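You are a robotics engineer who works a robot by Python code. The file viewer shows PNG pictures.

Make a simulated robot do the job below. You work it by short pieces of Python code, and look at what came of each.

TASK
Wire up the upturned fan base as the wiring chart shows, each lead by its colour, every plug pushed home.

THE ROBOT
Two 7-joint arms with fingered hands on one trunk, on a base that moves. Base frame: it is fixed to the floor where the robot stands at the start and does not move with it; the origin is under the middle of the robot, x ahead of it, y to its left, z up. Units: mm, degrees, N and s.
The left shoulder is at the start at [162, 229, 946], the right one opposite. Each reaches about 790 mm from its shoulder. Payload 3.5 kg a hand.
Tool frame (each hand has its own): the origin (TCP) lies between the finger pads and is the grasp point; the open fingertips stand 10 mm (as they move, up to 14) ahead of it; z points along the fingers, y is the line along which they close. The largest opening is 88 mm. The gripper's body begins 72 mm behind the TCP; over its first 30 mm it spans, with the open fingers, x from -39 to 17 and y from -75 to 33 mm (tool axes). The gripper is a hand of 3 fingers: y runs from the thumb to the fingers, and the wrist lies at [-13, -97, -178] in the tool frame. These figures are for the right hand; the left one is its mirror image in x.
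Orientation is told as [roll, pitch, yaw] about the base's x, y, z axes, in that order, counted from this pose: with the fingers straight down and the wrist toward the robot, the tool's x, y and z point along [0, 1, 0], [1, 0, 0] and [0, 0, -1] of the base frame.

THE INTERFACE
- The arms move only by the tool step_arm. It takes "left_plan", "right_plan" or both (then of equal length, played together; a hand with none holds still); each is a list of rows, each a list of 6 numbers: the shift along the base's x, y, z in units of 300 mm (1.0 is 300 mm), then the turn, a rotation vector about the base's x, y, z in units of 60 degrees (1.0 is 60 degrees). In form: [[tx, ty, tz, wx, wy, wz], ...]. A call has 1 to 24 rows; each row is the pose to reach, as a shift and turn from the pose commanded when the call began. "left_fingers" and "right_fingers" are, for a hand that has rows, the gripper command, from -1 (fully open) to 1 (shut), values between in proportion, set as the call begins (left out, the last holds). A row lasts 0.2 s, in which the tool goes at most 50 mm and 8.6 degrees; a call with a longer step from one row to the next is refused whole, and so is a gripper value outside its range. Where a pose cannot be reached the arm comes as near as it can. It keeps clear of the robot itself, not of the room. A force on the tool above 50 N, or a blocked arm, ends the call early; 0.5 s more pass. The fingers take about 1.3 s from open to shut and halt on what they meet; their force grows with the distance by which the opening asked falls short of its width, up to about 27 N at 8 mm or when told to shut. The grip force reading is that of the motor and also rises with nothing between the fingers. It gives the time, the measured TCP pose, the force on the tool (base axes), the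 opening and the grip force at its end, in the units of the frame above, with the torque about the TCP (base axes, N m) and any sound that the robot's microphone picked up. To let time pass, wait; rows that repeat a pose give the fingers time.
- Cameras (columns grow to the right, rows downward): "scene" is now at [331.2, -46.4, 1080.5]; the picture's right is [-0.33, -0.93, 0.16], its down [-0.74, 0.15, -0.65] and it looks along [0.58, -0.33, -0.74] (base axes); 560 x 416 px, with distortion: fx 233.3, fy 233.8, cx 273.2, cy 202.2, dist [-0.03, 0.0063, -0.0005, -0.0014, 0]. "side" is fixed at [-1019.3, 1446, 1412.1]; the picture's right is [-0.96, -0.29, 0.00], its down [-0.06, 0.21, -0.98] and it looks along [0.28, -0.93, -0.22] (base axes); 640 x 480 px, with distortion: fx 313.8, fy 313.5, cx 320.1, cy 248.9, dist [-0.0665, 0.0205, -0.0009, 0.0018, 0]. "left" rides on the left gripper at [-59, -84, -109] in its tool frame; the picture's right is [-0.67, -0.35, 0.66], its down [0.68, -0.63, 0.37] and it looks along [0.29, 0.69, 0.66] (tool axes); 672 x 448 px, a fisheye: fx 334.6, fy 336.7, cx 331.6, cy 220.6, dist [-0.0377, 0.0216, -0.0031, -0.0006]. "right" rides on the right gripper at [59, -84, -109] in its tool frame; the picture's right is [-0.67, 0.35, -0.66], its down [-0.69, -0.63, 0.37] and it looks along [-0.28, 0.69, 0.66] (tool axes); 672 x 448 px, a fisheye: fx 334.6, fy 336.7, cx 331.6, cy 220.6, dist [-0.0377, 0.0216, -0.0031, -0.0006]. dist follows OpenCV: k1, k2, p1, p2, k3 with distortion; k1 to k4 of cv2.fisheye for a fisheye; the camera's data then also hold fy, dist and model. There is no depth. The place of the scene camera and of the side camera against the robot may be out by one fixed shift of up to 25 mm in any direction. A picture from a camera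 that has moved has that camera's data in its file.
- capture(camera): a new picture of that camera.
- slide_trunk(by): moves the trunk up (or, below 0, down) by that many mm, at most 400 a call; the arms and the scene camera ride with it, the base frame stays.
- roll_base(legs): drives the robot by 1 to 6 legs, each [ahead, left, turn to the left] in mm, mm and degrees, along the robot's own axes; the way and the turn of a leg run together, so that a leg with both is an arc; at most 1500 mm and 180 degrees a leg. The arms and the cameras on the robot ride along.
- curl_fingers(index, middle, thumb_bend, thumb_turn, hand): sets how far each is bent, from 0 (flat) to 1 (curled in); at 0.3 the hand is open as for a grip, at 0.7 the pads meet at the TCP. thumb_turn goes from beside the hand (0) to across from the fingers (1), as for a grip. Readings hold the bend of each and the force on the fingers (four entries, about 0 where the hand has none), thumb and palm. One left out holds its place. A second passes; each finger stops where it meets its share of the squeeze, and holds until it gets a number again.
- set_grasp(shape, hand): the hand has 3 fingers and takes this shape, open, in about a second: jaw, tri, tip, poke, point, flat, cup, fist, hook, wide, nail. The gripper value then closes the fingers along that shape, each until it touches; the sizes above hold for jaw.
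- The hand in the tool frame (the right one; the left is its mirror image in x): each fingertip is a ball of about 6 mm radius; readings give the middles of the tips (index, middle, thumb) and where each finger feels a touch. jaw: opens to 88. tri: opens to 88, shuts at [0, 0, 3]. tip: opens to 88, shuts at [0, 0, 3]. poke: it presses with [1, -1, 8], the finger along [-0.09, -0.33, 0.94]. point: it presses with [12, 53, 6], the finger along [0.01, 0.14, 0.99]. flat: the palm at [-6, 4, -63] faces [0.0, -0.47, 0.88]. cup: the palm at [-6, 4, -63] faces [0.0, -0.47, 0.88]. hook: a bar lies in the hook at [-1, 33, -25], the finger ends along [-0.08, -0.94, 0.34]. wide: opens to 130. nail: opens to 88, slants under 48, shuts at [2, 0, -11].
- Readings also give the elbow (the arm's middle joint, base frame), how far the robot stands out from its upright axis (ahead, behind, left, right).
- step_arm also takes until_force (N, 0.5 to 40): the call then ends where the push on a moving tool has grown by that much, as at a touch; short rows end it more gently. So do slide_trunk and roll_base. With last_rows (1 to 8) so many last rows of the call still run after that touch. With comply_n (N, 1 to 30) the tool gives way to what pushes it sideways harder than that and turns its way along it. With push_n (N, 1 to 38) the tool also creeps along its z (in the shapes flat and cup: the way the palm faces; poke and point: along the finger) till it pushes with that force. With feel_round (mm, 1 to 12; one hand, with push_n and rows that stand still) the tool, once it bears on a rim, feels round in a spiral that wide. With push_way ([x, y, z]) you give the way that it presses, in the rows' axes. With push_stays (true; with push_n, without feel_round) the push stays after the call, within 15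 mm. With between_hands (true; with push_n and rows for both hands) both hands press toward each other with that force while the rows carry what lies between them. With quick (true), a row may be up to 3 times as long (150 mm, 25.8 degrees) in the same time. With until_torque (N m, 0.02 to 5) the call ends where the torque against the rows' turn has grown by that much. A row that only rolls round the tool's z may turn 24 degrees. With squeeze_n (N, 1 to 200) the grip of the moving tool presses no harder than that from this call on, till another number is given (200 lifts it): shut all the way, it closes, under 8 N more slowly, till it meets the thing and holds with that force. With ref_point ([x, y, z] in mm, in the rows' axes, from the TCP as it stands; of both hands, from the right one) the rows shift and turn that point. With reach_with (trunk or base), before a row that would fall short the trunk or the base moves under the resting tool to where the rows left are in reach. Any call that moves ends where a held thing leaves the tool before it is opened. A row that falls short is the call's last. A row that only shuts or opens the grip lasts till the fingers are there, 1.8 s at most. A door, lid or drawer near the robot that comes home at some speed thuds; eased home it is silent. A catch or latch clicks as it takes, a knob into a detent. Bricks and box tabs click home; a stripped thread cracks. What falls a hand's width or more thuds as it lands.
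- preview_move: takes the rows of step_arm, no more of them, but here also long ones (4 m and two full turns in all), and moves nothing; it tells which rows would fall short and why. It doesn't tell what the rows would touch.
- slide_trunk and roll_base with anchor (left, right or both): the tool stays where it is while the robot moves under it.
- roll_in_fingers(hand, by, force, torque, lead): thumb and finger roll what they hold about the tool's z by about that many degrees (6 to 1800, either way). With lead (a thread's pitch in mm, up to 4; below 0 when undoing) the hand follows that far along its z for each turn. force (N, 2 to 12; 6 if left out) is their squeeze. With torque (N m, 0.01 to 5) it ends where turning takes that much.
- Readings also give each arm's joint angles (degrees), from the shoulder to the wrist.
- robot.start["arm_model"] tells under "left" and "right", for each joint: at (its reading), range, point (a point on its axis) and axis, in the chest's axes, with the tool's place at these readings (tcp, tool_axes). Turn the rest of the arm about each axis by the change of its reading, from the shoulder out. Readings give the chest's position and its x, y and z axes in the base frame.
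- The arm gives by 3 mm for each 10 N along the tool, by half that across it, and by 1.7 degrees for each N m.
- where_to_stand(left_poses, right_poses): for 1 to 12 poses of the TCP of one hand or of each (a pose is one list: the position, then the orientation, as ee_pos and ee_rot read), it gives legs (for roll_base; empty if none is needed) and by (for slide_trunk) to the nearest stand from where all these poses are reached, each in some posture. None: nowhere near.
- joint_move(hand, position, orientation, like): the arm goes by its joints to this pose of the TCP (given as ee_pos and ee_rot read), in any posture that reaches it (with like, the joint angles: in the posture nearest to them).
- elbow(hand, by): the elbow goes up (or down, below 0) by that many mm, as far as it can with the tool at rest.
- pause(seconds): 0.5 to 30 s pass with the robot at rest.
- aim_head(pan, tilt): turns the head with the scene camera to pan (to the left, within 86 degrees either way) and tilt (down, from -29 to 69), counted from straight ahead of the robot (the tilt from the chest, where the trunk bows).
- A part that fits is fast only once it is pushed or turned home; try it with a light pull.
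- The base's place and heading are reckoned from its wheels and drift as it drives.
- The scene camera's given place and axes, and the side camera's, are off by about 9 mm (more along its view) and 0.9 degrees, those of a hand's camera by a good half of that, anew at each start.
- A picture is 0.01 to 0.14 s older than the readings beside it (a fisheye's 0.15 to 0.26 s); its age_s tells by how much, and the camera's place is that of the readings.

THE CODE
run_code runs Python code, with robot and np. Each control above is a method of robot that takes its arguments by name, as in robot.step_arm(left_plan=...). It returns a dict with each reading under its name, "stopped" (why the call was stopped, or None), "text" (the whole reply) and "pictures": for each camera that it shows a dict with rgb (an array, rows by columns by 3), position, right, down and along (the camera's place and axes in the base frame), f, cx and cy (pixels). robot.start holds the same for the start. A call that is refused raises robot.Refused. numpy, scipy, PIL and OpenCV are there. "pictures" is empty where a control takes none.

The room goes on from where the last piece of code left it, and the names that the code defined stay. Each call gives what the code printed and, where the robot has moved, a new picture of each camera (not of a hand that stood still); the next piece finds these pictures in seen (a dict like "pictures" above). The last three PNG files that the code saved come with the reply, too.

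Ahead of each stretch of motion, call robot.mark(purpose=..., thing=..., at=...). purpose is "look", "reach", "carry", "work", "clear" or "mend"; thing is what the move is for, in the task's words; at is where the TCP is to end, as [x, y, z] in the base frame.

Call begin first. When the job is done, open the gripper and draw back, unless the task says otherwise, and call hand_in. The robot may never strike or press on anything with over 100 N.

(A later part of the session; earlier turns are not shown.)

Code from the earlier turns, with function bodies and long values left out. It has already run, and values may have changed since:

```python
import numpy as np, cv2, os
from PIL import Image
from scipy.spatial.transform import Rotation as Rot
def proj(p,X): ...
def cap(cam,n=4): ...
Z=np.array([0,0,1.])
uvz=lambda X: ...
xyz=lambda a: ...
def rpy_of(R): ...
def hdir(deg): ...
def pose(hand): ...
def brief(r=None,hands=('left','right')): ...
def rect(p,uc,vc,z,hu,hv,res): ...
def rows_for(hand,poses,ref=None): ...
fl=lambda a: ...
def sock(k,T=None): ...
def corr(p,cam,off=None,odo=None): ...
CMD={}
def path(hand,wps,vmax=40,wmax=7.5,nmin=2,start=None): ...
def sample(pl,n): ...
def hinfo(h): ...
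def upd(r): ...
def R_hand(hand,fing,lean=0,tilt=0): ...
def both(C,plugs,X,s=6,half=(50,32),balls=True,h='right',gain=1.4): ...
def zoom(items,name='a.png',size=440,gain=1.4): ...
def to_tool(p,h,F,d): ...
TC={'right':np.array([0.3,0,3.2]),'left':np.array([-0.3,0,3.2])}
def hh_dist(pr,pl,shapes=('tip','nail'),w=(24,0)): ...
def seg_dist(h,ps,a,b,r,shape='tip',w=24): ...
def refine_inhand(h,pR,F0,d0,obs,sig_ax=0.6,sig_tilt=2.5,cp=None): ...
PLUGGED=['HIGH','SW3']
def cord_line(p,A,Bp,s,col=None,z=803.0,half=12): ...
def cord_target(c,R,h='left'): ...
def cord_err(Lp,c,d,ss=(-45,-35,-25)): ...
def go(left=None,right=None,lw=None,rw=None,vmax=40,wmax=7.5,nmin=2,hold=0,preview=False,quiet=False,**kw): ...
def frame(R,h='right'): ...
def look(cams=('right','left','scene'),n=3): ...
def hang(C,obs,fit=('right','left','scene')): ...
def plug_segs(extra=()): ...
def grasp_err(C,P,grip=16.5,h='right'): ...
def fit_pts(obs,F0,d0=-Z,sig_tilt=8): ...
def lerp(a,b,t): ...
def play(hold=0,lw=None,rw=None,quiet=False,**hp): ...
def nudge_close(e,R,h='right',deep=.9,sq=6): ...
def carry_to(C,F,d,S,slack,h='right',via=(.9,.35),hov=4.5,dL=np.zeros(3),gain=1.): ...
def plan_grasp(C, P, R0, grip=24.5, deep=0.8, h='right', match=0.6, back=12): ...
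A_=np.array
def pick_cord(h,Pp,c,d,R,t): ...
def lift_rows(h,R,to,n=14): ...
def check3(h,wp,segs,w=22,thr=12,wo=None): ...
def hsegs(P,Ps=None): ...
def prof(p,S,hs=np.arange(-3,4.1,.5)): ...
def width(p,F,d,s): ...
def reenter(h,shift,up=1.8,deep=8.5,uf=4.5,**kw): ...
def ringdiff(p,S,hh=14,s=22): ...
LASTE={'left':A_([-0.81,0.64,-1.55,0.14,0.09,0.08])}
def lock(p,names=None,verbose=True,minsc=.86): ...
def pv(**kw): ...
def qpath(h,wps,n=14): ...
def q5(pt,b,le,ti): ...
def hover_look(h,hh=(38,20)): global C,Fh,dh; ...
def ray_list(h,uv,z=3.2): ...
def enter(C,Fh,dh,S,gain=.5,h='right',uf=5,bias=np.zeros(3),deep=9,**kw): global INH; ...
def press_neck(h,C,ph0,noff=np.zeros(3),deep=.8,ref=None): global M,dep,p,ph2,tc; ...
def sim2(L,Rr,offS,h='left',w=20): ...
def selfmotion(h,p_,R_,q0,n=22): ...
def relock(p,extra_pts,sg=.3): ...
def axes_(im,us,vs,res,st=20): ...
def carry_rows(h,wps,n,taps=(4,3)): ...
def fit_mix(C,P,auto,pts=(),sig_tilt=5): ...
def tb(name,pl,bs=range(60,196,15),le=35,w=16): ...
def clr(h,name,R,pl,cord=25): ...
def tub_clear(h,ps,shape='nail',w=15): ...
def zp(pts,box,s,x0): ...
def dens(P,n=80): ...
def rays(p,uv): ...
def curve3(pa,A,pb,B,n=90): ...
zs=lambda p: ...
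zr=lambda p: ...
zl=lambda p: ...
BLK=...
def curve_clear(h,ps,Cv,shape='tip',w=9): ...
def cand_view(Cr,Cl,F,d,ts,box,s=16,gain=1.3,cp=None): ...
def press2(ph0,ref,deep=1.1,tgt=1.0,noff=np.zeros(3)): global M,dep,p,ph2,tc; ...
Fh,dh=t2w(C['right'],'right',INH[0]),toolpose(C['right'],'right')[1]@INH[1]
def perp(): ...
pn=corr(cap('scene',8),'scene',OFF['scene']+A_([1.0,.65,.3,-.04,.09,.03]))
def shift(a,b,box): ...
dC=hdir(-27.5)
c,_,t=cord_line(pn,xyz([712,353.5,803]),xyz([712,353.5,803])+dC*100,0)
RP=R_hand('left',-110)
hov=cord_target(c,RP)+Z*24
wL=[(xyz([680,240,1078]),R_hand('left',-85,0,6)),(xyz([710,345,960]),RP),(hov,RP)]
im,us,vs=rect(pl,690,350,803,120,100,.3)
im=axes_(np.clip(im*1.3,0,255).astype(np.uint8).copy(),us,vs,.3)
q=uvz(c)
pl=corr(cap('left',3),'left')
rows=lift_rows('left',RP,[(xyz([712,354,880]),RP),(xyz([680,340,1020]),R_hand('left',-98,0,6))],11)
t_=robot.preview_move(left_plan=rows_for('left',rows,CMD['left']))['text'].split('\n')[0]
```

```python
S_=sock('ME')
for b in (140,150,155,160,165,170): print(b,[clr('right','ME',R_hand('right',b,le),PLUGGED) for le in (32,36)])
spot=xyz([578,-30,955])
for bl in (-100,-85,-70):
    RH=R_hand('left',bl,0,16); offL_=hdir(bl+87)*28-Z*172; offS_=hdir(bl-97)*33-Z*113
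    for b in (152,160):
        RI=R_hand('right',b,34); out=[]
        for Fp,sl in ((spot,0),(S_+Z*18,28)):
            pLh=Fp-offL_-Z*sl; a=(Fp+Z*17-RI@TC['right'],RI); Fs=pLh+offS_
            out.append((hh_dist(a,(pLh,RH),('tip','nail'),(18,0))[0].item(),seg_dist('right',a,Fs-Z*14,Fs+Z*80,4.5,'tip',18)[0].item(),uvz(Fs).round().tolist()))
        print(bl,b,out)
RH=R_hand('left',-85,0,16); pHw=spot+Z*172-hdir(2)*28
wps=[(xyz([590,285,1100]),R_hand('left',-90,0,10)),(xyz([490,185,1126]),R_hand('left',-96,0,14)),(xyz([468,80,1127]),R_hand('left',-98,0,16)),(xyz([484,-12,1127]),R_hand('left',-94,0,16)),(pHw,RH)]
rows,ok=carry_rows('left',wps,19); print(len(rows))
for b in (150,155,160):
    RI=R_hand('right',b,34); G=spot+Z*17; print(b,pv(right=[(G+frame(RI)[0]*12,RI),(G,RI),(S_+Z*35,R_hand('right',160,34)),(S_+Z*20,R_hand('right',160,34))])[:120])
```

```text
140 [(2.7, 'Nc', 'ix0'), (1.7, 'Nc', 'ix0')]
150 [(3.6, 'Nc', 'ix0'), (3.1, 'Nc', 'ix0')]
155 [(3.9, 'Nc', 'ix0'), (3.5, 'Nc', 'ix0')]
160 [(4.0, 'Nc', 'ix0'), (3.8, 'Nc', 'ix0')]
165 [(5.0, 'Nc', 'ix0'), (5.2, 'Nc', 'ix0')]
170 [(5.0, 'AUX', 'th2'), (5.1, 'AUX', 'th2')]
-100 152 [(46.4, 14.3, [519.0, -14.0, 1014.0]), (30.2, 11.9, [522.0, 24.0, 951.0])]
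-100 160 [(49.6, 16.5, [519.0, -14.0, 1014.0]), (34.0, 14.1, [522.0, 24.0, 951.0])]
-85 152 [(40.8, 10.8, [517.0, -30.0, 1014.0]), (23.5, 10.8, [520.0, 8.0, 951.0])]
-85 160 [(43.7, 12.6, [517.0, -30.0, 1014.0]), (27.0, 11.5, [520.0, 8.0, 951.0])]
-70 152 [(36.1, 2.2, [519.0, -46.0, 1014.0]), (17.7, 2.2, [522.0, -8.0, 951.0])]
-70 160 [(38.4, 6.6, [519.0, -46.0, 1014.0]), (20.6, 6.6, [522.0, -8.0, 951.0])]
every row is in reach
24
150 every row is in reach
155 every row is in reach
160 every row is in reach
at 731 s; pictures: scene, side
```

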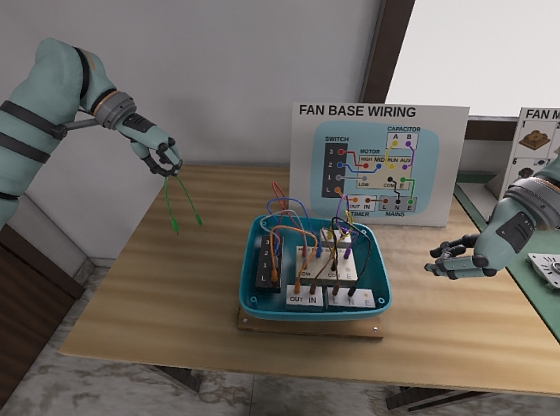

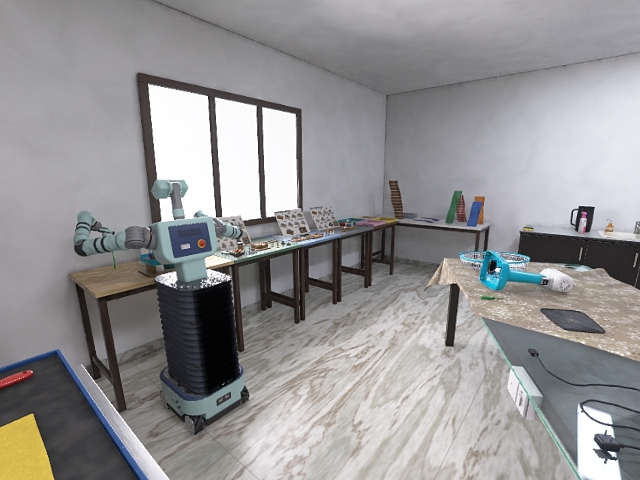

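```python
RH=R_hand('left',-90,0,16); pHw=spot+Z*172-hdir(-3)*28
wps[-1]=(pHw,RH); rows,ok=carry_rows('left',wps,19); assert ok
robot.mark(purpose='carry',thing='green lead to the motor socket E',at=fl(pHw))
r=play(left=rows)
if not r['stopped']: r=upd(robot.pause(seconds=5))
C=look(n=4)
```

```text
every row is in reach
left 24 max step 30 mm 1.7 deg
left uvz [ 550.   -28.6 1127.3] rot [0.4, -16.1, -113.2] F [0.4 0.3 0.3] w 0.0 gf 5.0 q [ 94.  24. -37.  98. 113. -86.  26.] el [ 535.  349. 1106.]
lock right 2 rms 0.09 [ 0.44 -0.65  2.08  0.06  0.03 -0.01]
lock left 2 rms 0.06 [ 0.74  0.42 -0.29 -0.03  0.03 -0.02]
lock scene 2 rms 0.05 [ 1.09  0.71  0.38 -0.04  0.1   0.04]
at 741 s; pictures: scene, left, side
```

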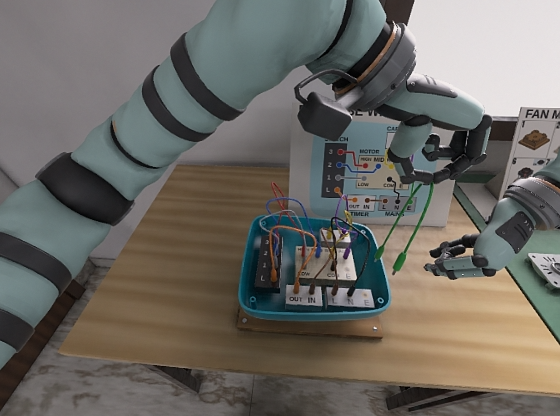

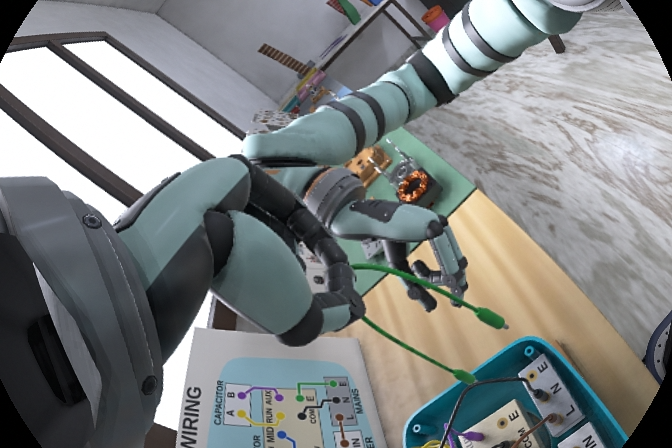

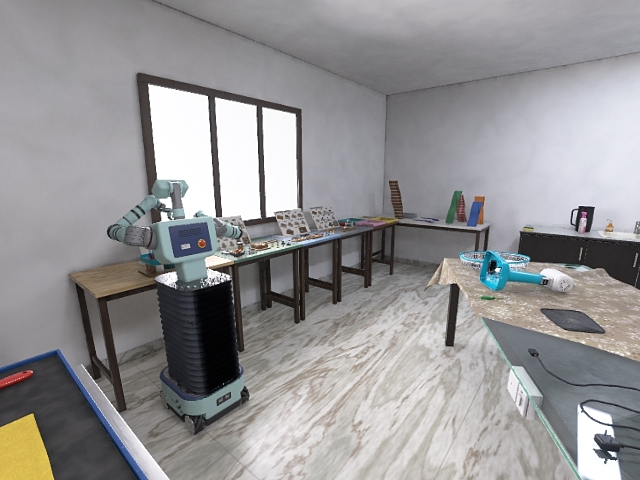

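```python
C=look(n=5)
P=hang(C,{'left':(463,376),'scene':(380,252)},fit=('left','scene'))
PS=hang(C,{'left':(489,317),'scene':(400,262)},fit=('left','scene'))
X=P[0]-P[1]*12
zoom([(C['right'],X,60,[P,PS]),(C['left'],A_([477.,350]),50,[P,PS]),(C['scene'],A_([390.,258]),22,[P,PS])],size=560,gain=1.5)
```

```text
lock right 2 rms 0.09 [ 0.44 -0.65  2.11  0.06  0.03 -0.02]
lock left 2 rms 0.06 [ 0.73  0.42 -0.29 -0.03  0.02 -0.02]
lock scene 2 rms 0.06 [ 1.12  0.72  0.41 -0.04  0.11  0.04]
F [574.  -28.9 954.6] d [ 0.061 -0.072 -0.996] tilt 5.4
F [ 519.8  -24.1 1011.8] d [-0.063 -0.066 -0.996] tilt 5.2
box (275, 257) scale 4.67 at x 0
box (427, 300) scale 5.6 at x 560
box (368, 236) scale 12.73 at x 1120
at 741 s; pictures: a.png
```

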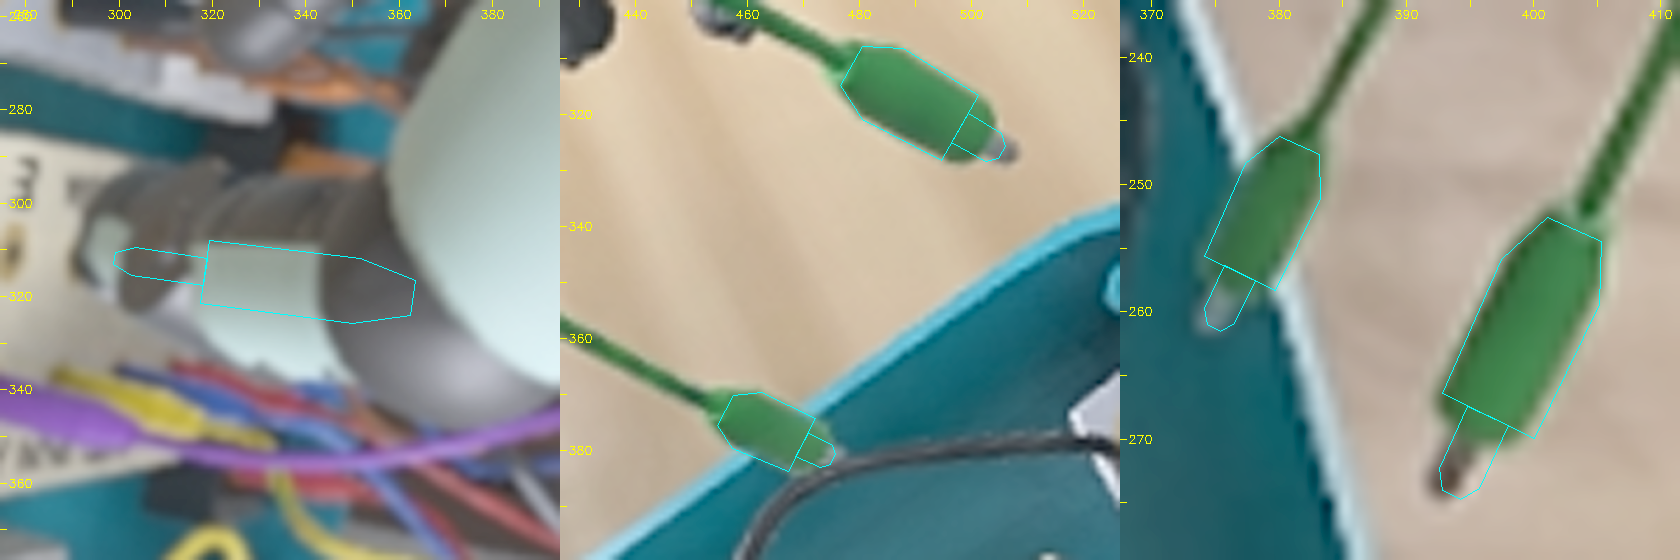

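```python
obs=[(C['left'],-13.6,(476.2,381),.6),(C['left'],30,(454,372.4),.7),(C['scene'],-13.6,(374.5,261),.5),(C['scene'],30,(381.9,246.4),.5)]+[(C[k],13,proj(C[k],P[0]-P[1]*13),.4) for k in ('left','scene')]
P=fit_pts(obs,*P,sig_tilt=4)
G,RG,wp=plan_grasp(C,P,R_hand('right',157,33.5),grip=17,deep=.7,h='right')
segs=plug_segs()+[('short',PS[0]+PS[1]*14,PS[0]-PS[1]*70,4.5)]
check3('right',wp,segs,w=21,thr=25); print(curve_clear('right',wp[-1],BLK,w=21))
t_=pv(right=wp); print(t_); assert 'every row' in t_
robot.mark(purpose='reach',thing='first plug of the green lead',at=fl(wp[-1][0]))
r=go(right=wp,vmax=16,hold=3,rw=21)
C=look(n=4)
e=grasp_err(C,P,17,'right')
both(C,[P],G)
```

```text
chi2 4.3 F [573.3 -28.3 955.5] d [ 0.023 -0.043 -0.999]
in-hand lean 35.2 ytilt -0.9
hands 36.9 ('wrist', 'md0')
  short 3.7 ('ix0', 13) end 4.2
(13.9, 'md0')
every row is in reach
right uvz [574.2 -30.3 976.3] rot [-33.0, 1.7, 134.0] F [-0.6  0.3  0. ] w 22.0 gf 0.0 q [  58.   56.  -25.  108.  158. -116.  -67.] el [ 434. -327. 1015.]
lock right 2 rms 0.03 [ 2.66 -1.59  0.6   0.06  0.08 -0.02]
lock left 2 rms 0.05 [ 0.7   0.21 -0.25 -0.02  0.03 -0.02]
lock scene 2 rms 0.24 [ 1.19  0.96  1.09 -0.04  0.12  0.07]
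err lean -0.1 fingers -0.7 up -0.9 tips [ 0.2 -0.5  2.4]
at 743 s; pictures: scene, right, side, a.png
```

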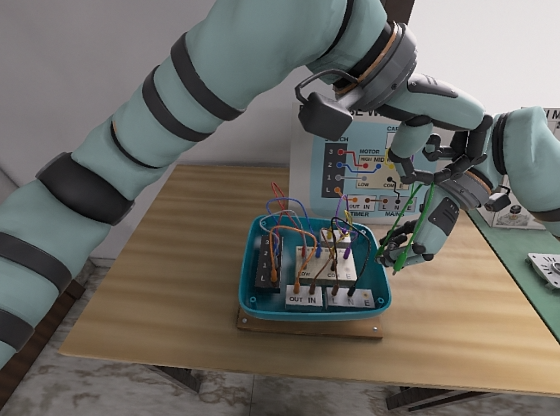

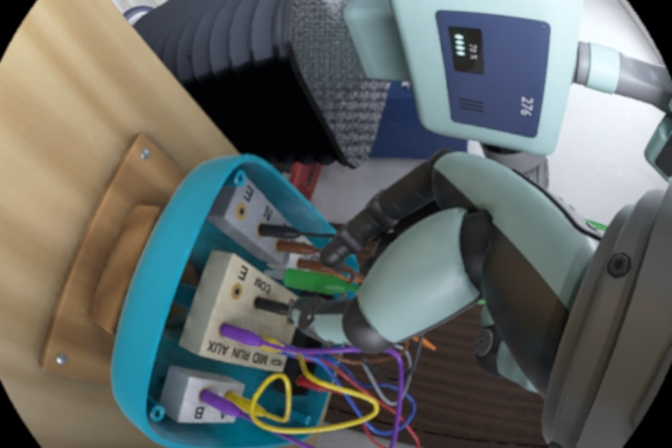

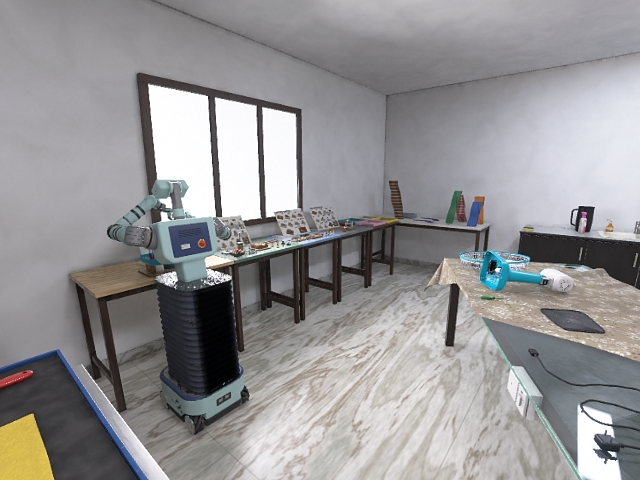

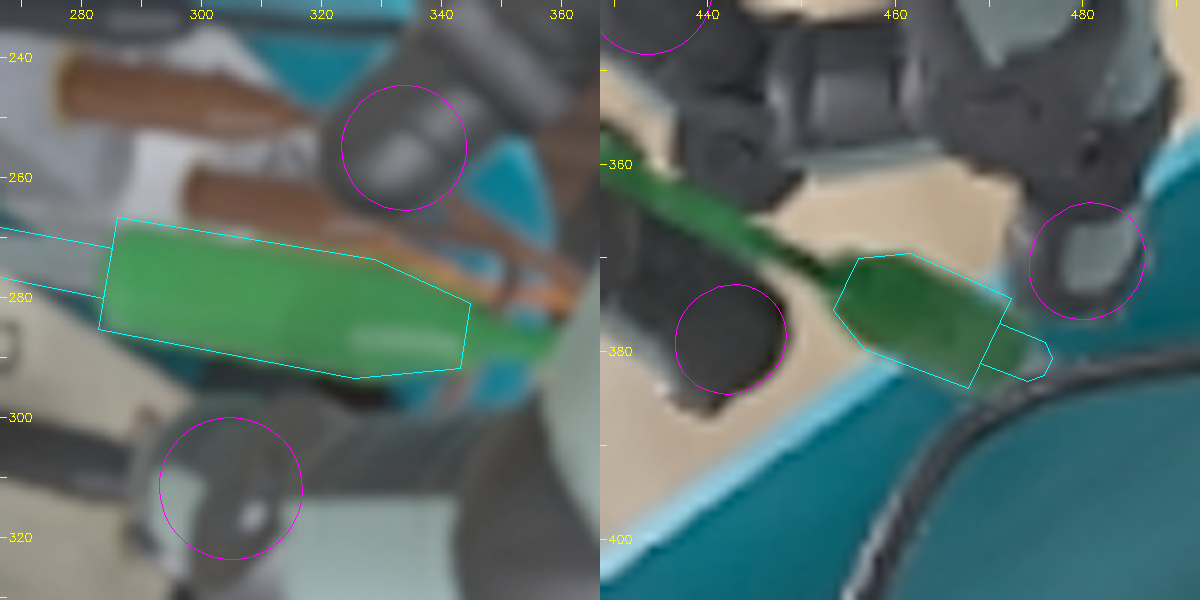

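```python
nudge_close(e+Z*.6,RG,'right',deep=1.0)
C=look(n=5); brief(hands=['right']); print(perp())
X=G-Z*14
zoom([(C['right'],X,45,[P]),(C['left'],X,25,[P]),(C['scene'],X,16,[P])],size=560,gain=1.6)
```

```text
{'grip_width': 6.4, 'grip_force': 4.0, 'finger forces': [2.5, 0.0, 0.0, 0.1, 2.5, 0.0], 'fingertips': [[0.5, 6.7, 2.7], [-6.8, -3.1, -45.5], [-0.2, -10.9, 2.0]], 'touch': [[-0.1, 3.0, 3.6], None, [-0.6, -5.8, 2.0]]}
lock right 2 rms 0.05 [-0.3  -0.28  1.68  0.03  0.01 -0.03]
lock left 2 rms 0.05 [ 0.64  0.25 -0.44 -0.03  0.03 -0.02]
lock scene 2 rms 0.21 [ 1.36  0.99  1.1  -0.05  0.12  0.05]
right uvz [574.1 -30.7 975.7] rot [-33.0, 1.7, 134.0] F [-0.7 -0.3  0.1] w 6.4 gf 4.0 q [  58.   56.  -25.  107.  158. -116.  -67.] el [ 434. -327. 1015.]
[-1.0, -0.3]
box (247, 229) scale 6.22 at x 0
box (444, 353) scale 11.2 at x 560
box (361, 240) scale 17.5 at x 1120
at 745 s; pictures: scene, right, side, a.png
```

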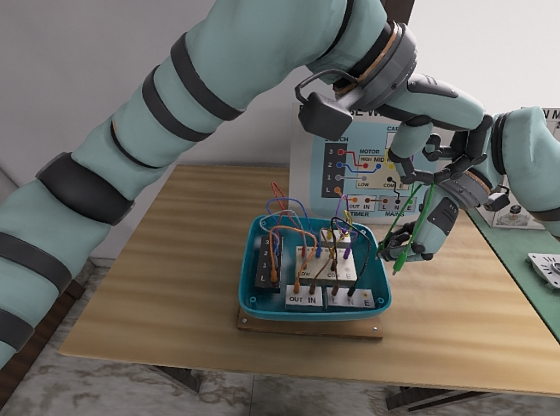

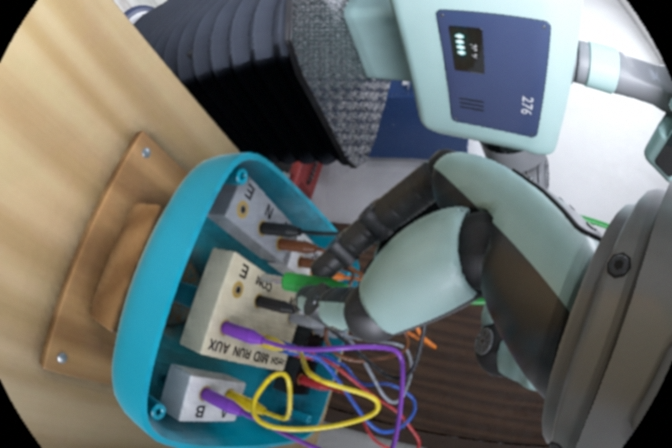

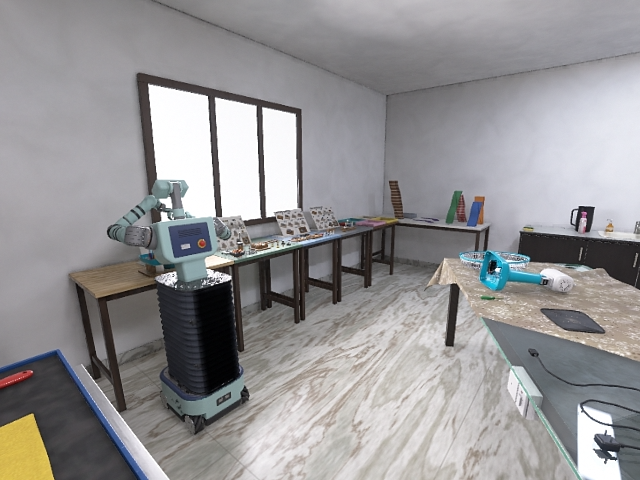

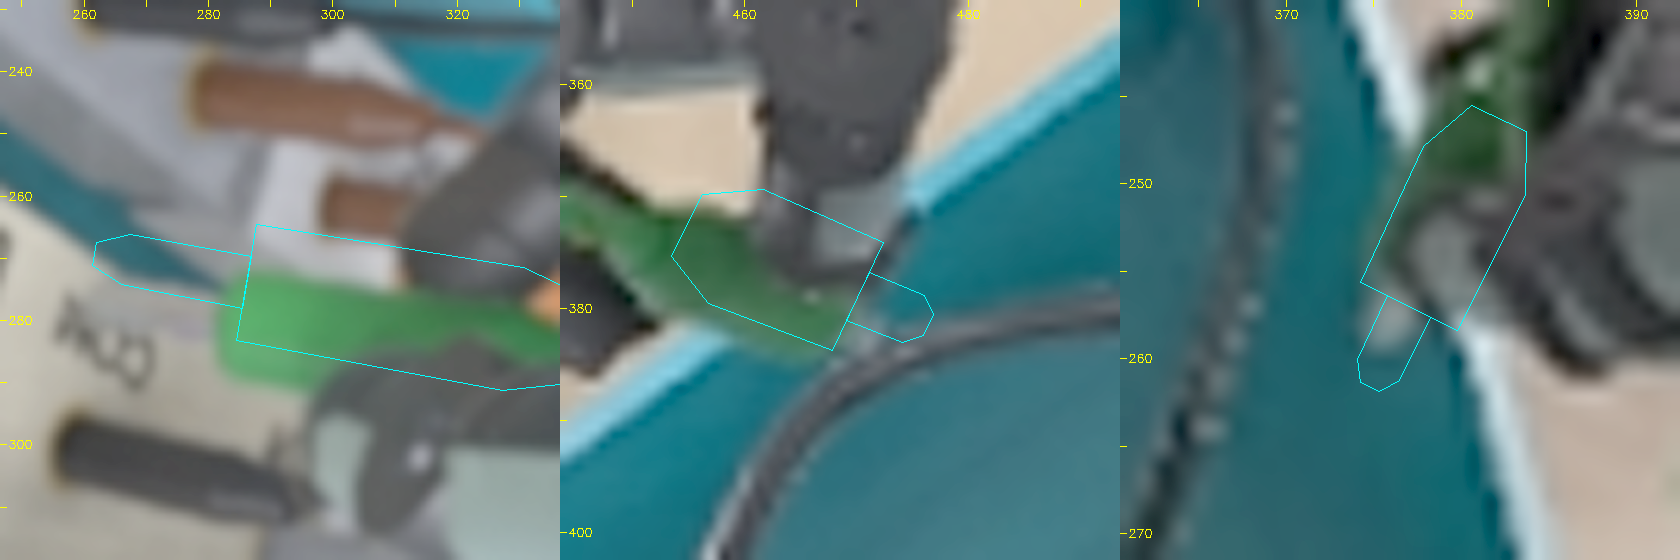

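```python
r=upd(robot.step_arm(right_plan=[[0]*6]*3,right_fingers=1,squeeze_n=8)); hinfo('right'); print(perp())
C=look(n=6)
zoom([(C['right'],A_([288.,280]),38,[]),(C['left'],A_([462.,378]),20,[]),(C['scene'],A_([378.,252]),13,[])],size=600,gain=1.5)
```

```text
{'grip_width': 4.3, 'grip_force': 6.8, 'finger forces': [5.6, 0.0, 0.0, 0.1, 5.5, 0.0], 'fingertips': [[0.6, 5.7, 4.6], [-6.6, -1.8, -49.7], [-0.2, -10.3, 2.1]], 'touch': [[0.4, 2.8, 3.9], None, [-0.3, -5.6, 2.9]]}
[0.2, -0.5]
lock right 2 rms 0.05 [-0.26 -0.27  1.54  0.03  0.01 -0.03]
lock left 2 rms 0.05 [ 0.66  0.29 -0.42 -0.03  0.03 -0.02]
lock scene 2 rms 0.19 [ 1.31  0.91  0.97 -0.04  0.12  0.06]
box (250, 242) scale 7.89 at x 0
box (442, 358) scale 15.0 at x 600
box (365, 239) scale 23.08 at x 1200
at 746 s; pictures: scene, side, a.png
```

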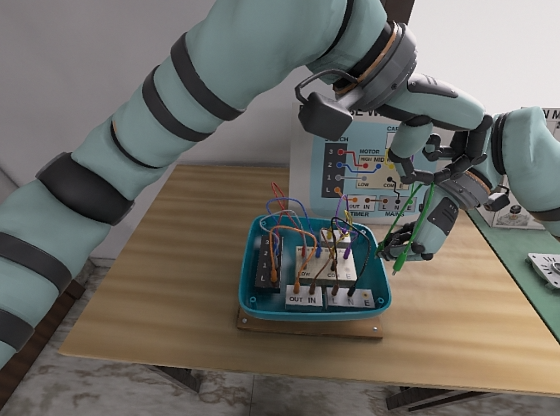

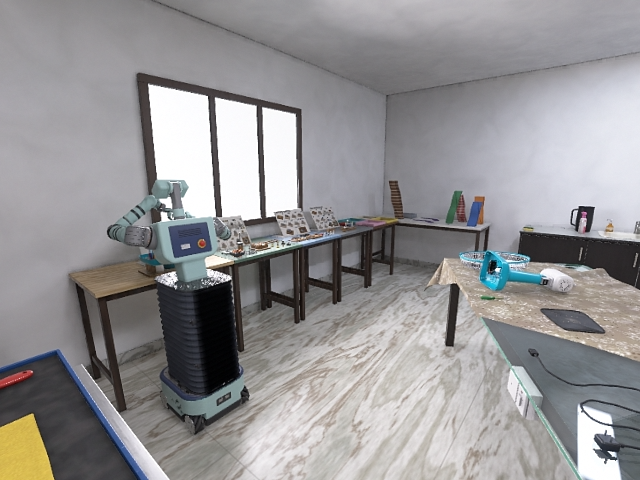

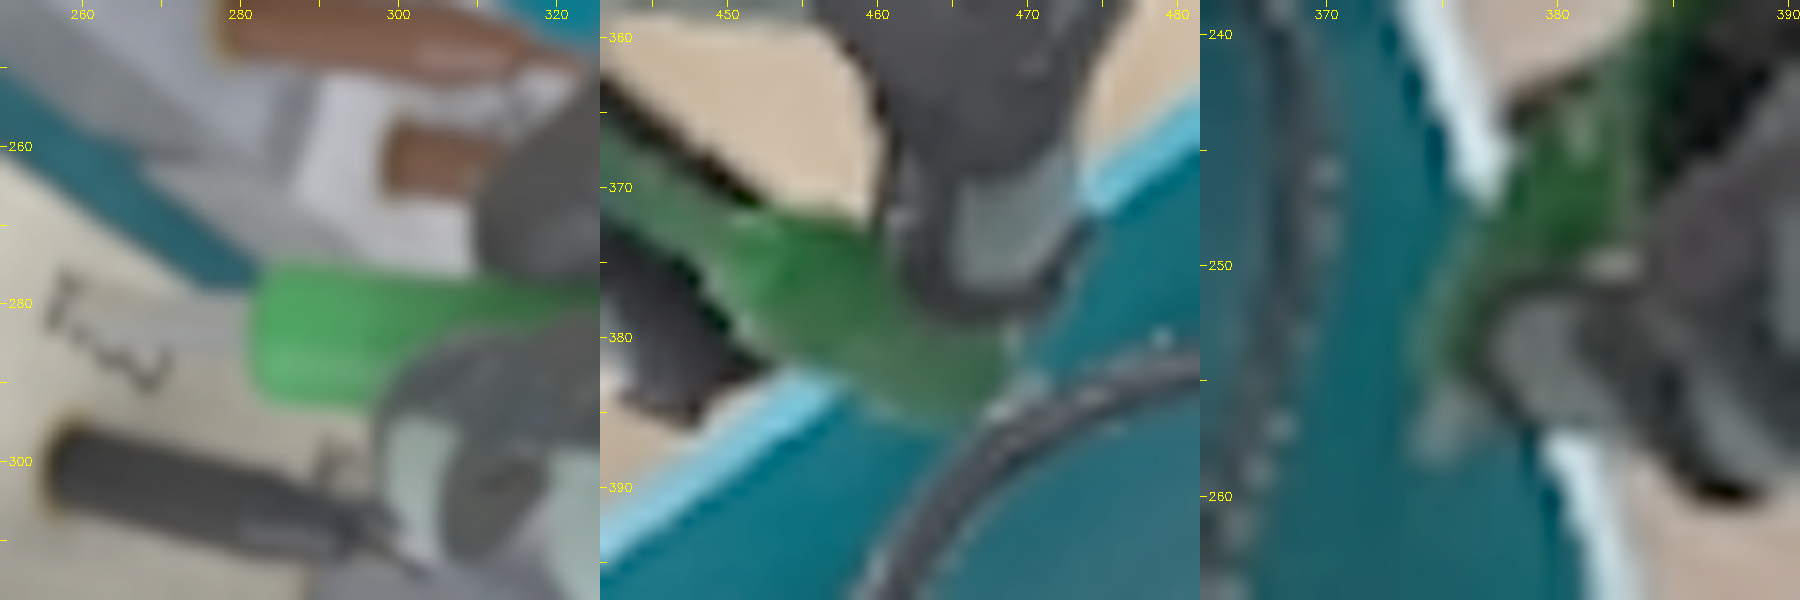

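```python
obs=[(C['right'],-13.6,np.array([260,281.6]),1.2),(C['right'],-4,np.array([276,283.1]),.6,True),(C['right'],2,np.array([288,284.3]),.9),
     (C['left'],30,np.array([451.3,374.6]),.8),(C['left'],0,np.array([464.3,381.2]),.8),(C['scene'],-13.6,np.array([374.5,258.2]),.6),(C['scene'],30,np.array([381,244.3]),.8)]
F,d=refine_inhand('right',C['right'],P[0],P[1],obs,sig_ax=1.2,sig_tilt=5)
INH=to_tool(C['right'],'right',F,d); print(INH)
zoom([(C['right'],F,38,[(F,d)]),(C['left'],F+Z*8,20,[(F,d)]),(C['scene'],F+Z*8,13,[(F,d)])],size=520,gain=1.5)
pL,RL=CMD.get('left') or pose('left'); offS=RL.T@(PS[0]-pL)
wpR,wpL=carry_to(C,F,d,S_,26,h='right',gain=.8,dL=xyz([-6,-12,0]),hov=4.)
p0=CMD['right'][0]; pt,Rt=wpR[-1]; mv=uvz(pt-p0); print(mv,rpy_of(Rt))
wR=[(p0+xyz([1,4,-22]),Rt),(p0+xyz([mv[0]*.8,mv[1]*.45,mv[2]+3]),Rt),(pt,Rt)]
eL=wpL[-1][0]-pL
wL=[(pL+xyz([0,2,-28]),RL),(pL+xyz([0,10,mv[2]-12]),RL),(pL+eL,RL)]
n=8; sR,sL=sample(path('right',wR),n),sample(path('left',wL),n)
sim2(sL,sR,offS,'right',w=9)
for a in sR: print(uvz(a[0]+a[1]@(INH[0]+14*INH[1])).round(),curve_clear('right',a,BLK))
print(pv(right=wR,left=wL))
```

```text
chi2 5.8 tip [579.81 -29.61 942.67] sd [0.33 0.62 0.39] d [ 0.1   -0.06  -0.993] tilt 6.7 grip at 16.7
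(array([ 8.74015856, -4.46427088, 17.57887812]), array([ 0.55718178, -0.08689161,  0.82583189]))
box (246, 245) scale 6.84 at x 0
box (440, 359) scale 13.0 at x 520
box (365, 238) scale 20.0 at x 1040
move [  3.7  35.9 -36.6] strand now 154 seated 148
 hands (np.float64(29.3), 'wrist', 'md0') [('AUX', 13.1, 'th2')]
 hands (np.float64(40.2), 'wrist', 'md0') [('COM', 14.2, 'ix2'), ('N', 1.2, 'ix0'), ('AUX', 10.6, 'th1')]
[  3.7358216   35.9045019  -36.61205051] [-34.2336062   -3.99009922 134.01729292]
[573. -28. 973.] [ 520.  -24. 1008.] hh 37.5 short (np.float64(8.4), 'ix0') []
[573. -27. 966.] [520. -23. 998.] hh 39.3 short (np.float64(8.8), 'ix0') []
[574. -23. 959.] [520. -21. 988.] hh 40.9 short (np.float64(9.8), 'ix0') []
[575. -18. 953.] [520. -18. 978.] hh 40.0 short (np.float64(10.7), 'ix0') []
[575. -13. 947.] [519. -14. 969.] hh 37.2 short (np.float64(11.5), 'ix0') []
[576.  -6. 942.] [519.  -9. 959.] hh 34.2 short (np.float64(11.9), 'palm') []
[577.   4. 940.] [518.  -3. 952.] hh 30.5 short (np.float64(11.9), 'palm') []
[577.   7. 939.] [517.  -0. 949.] hh 29.3 short (np.float64(12.0), 'palm') []
[580. -29. 940.] (14.4, 'md0')
[579. -27. 932.] (14.9, 'md0')
[579. -22. 925.] (13.7, 'md0')
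[579. -17. 919.] (12.1, 'md0')
[579. -11. 914.] (10.1, 'md0')
[580.  -4. 908.] (7.0, 'md0')
[581.   5. 906.] (2.1, 'palm')
[581.   8. 906.] (-0.6, 'palm')
every row is in reach
at 746 s; pictures: scene, side, a.png
```

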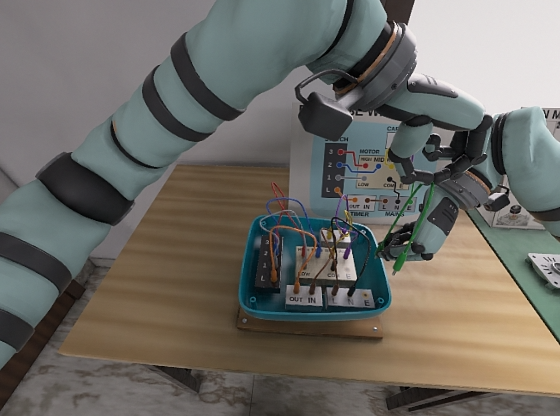

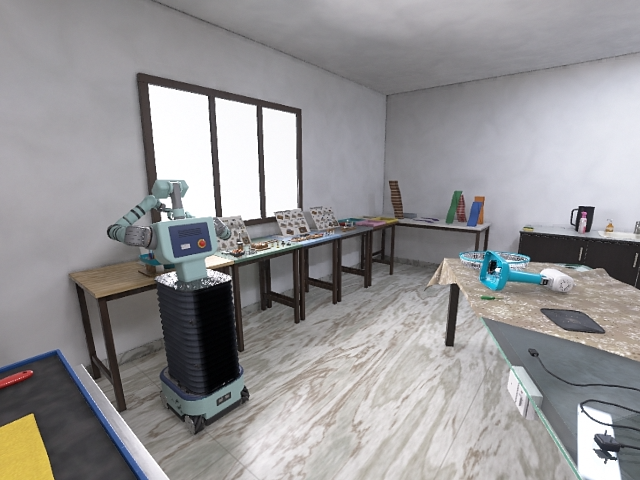

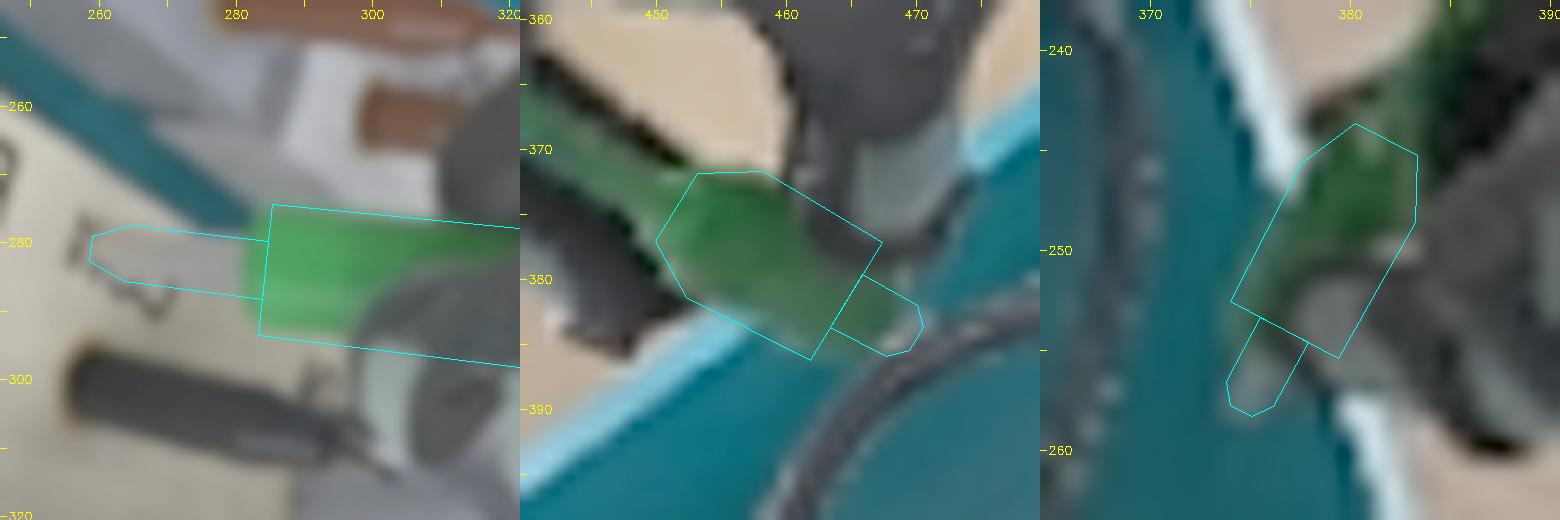

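```python
wpR,wpL=carry_to(C,F,d,S_,26,h='right',gain=.7,dL=xyz([-6,-12,0]),hov=4.)
pt,Rt=wpR[-1]; Rz=Rot.from_euler('z',6,degrees=True).as_matrix(); tipw=S_+Z*4
pt,Rt=tipw+Rz@(pt-tipw),Rz@Rt
for z in (0,-8,-13): print(z,[(nm,float(dd[0]),dd[1]) for nm,a_,b_,r_ in plug_segs() for dd in [seg_dist('right',(pt+Z*z,Rt),a_,b_,r_,'tip',9)] if dd[0]<12])
p0,R0=CMD['right']; mv=uvz(pt-p0)
wR=[(p0+xyz([1,4,-22]),lerp((p0,R0),(pt,Rt),.3)[1]),(p0+xyz([mv[0]*.8,mv[1]*.45,mv[2]+3]),lerp((p0,R0),(pt,Rt),.8)[1]),(pt,Rt)]
t_=pv(right=wR+[(pt-Z*14,Rt)],left=wL); print(t_); assert 'every row' in t_
robot.mark(purpose='carry',thing='first plug of the green lead to the motor socket E',at=fl(pt))
r=go(right=wR,left=wL,vmax=13,hold=4)
hinfo('right')
hover_look('right')
```

```text
move [  3.4  36.1 -36.7] strand now 154 seated 148
 hands (np.float64(27.8), 'wrist', 'md0') [('AUX', 13.4, 'th2')]
 hands (np.float64(38.7), 'wrist', 'md0') [('COM', 14.1, 'ix2'), ('N', 0.6, 'ix0'), ('AUX', 10.7, 'th1')]
0 []
-8 [('N', 9.3, 'ix0'), ('AUX', 10.9, 'th2')]
-13 [('N', 5.1, 'ix0'), ('AUX', 10.3, 'th2')]
every row is in reach
left uvz [ 548.1   -4.8 1063.7] rot [0.4, -16.1, -113.1] F [ 0.4 -0.3  0.1] w 0.0 gf 5.1 q [ 84.  26. -39. 107. 108. -83.  24.] el [ 524.  379. 1057.]
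right uvz [577.6   4.7 937.9] rot [-33.8, -3.2, 140.1] F [-0.3  0.4 -0.3] w 5.1 gf 8.1 q [  59.   48.  -30.  100.  158. -118.  -72.] el [ 451. -295.  992.]
{'grip_width': 5.1, 'grip_force': 8.1, 'finger forces': [7.1, 0.1, 0.1, 0.1, 7.1, 0.1], 'fingertips': [[1.9, 6.0, 2.8], [-6.6, -1.8, -49.7], [-0.2, -10.3, 2.1]], 'touch': [[0.3, 2.4, 4.0], None, [-0.6, -6.1, 3.2]]}
lock right 2 rms 0.04 [ 1.55 -1.43  0.53  0.04  0.05  0.05]
lock left 2 rms 0.07 [-0.18 -0.1  -2.31 -0.03  0.03  0.01]
lock scene 1 rms 0.01 [ 1.01  0.29  0.44 -0.02  0.09  0.02]
tip [0.5 0.1 4.5] hole px {'right': array([251.4, 278.6]), 'left': array([460.8, 395.3]), 'scene': array([347.1, 269.3])}
box (242, 245) scale 6.84 at x 0
box (434, 373) scale 13.0 at x 520
box (334, 252) scale 18.57 at x 1040
at 749 s; pictures: scene, right, left, side, a.png
```

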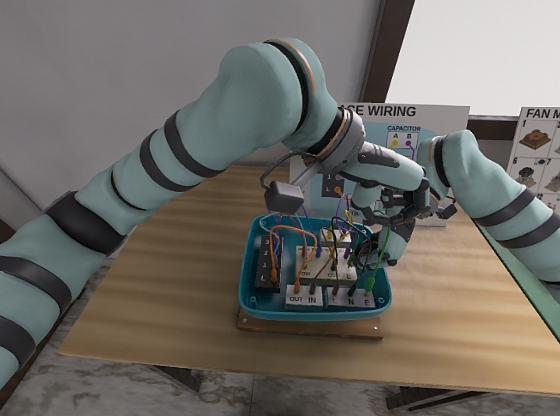

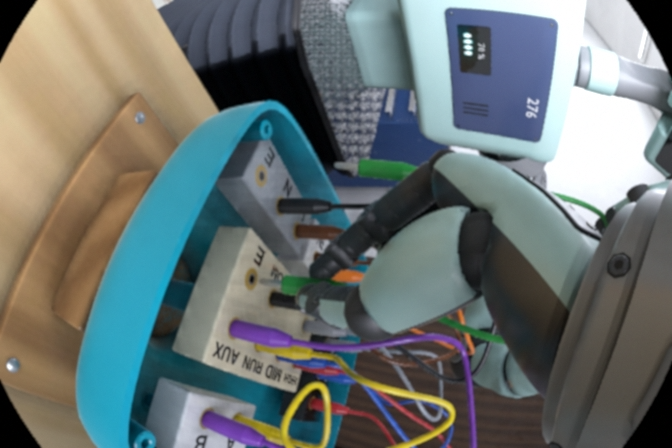

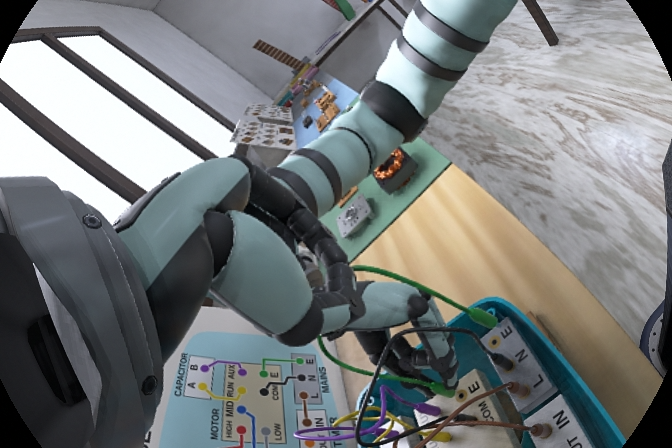

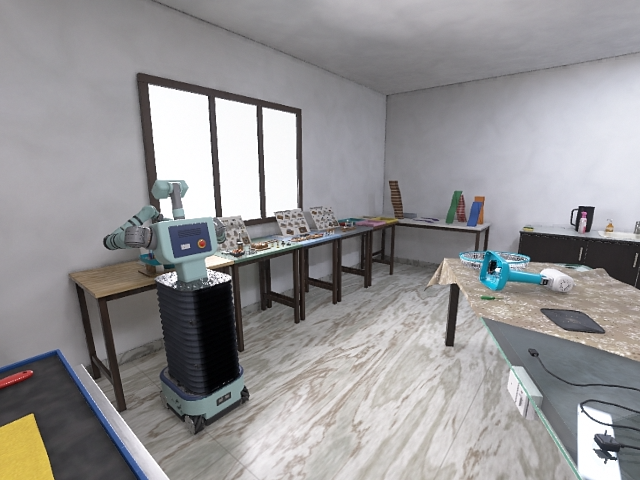

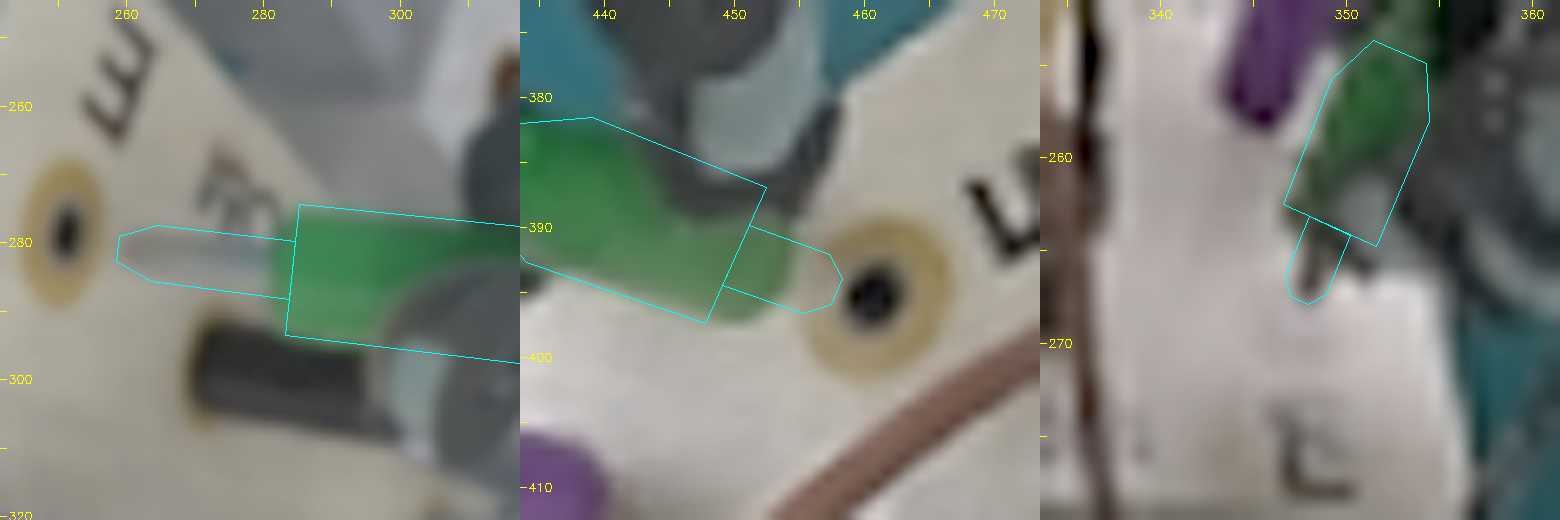

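```python
ringdiff(C['left'],S_); ray_list('right',np.array([259.3,281.0]),z=4.5)
Image.open('a.png').save('b.png')
obs=[(C['right'],-13.6,np.array([259.3,281.0]),.7),(C['right'],-7,np.array([270,282.1]),.4,True),(C['right'],2,np.array([288,284.5]),.9)]
F,d=refine_inhand('right',C['right'],Fh,dh,obs,sig_ax=.6,sig_tilt=1.5); print(uvz(F+14*d-S_).round(2))
cands=cand_view(C['right'],C['left'],F,d,(-1.5,0,1.5),np.array([430,376,470,408]),gain=1.3)
```

```text
-3 [ 1.2 -1.7  6.1] [455.5 393.3] [348.7 266.9]
-2 [ 1.  -0.9  5.6] [456.4 394. ] [348.2 267.2]
-1 [ 0.7 -0.1  5. ] [457.3 394.7] [347.7 267.5]
0 [0.4 0.7 4.5] [458.3 395.3] [347.2 267.8]
1 [0.1 1.5 4. ] [459.2 396. ] [346.7 268. ]
2 [-0.2  2.2  3.4] [460.1 396.7] [346.2 268.3]
chi2 3.9 tip [581.66   7.46 906.4 ] sd [0.34 0.77 0.44] d [ 0.047 -0.002 -0.999] tilt 2.7 grip at 16.9
[ 0.79 -0.43  4.79]
at 749 s; pictures: b.png, a.png
```

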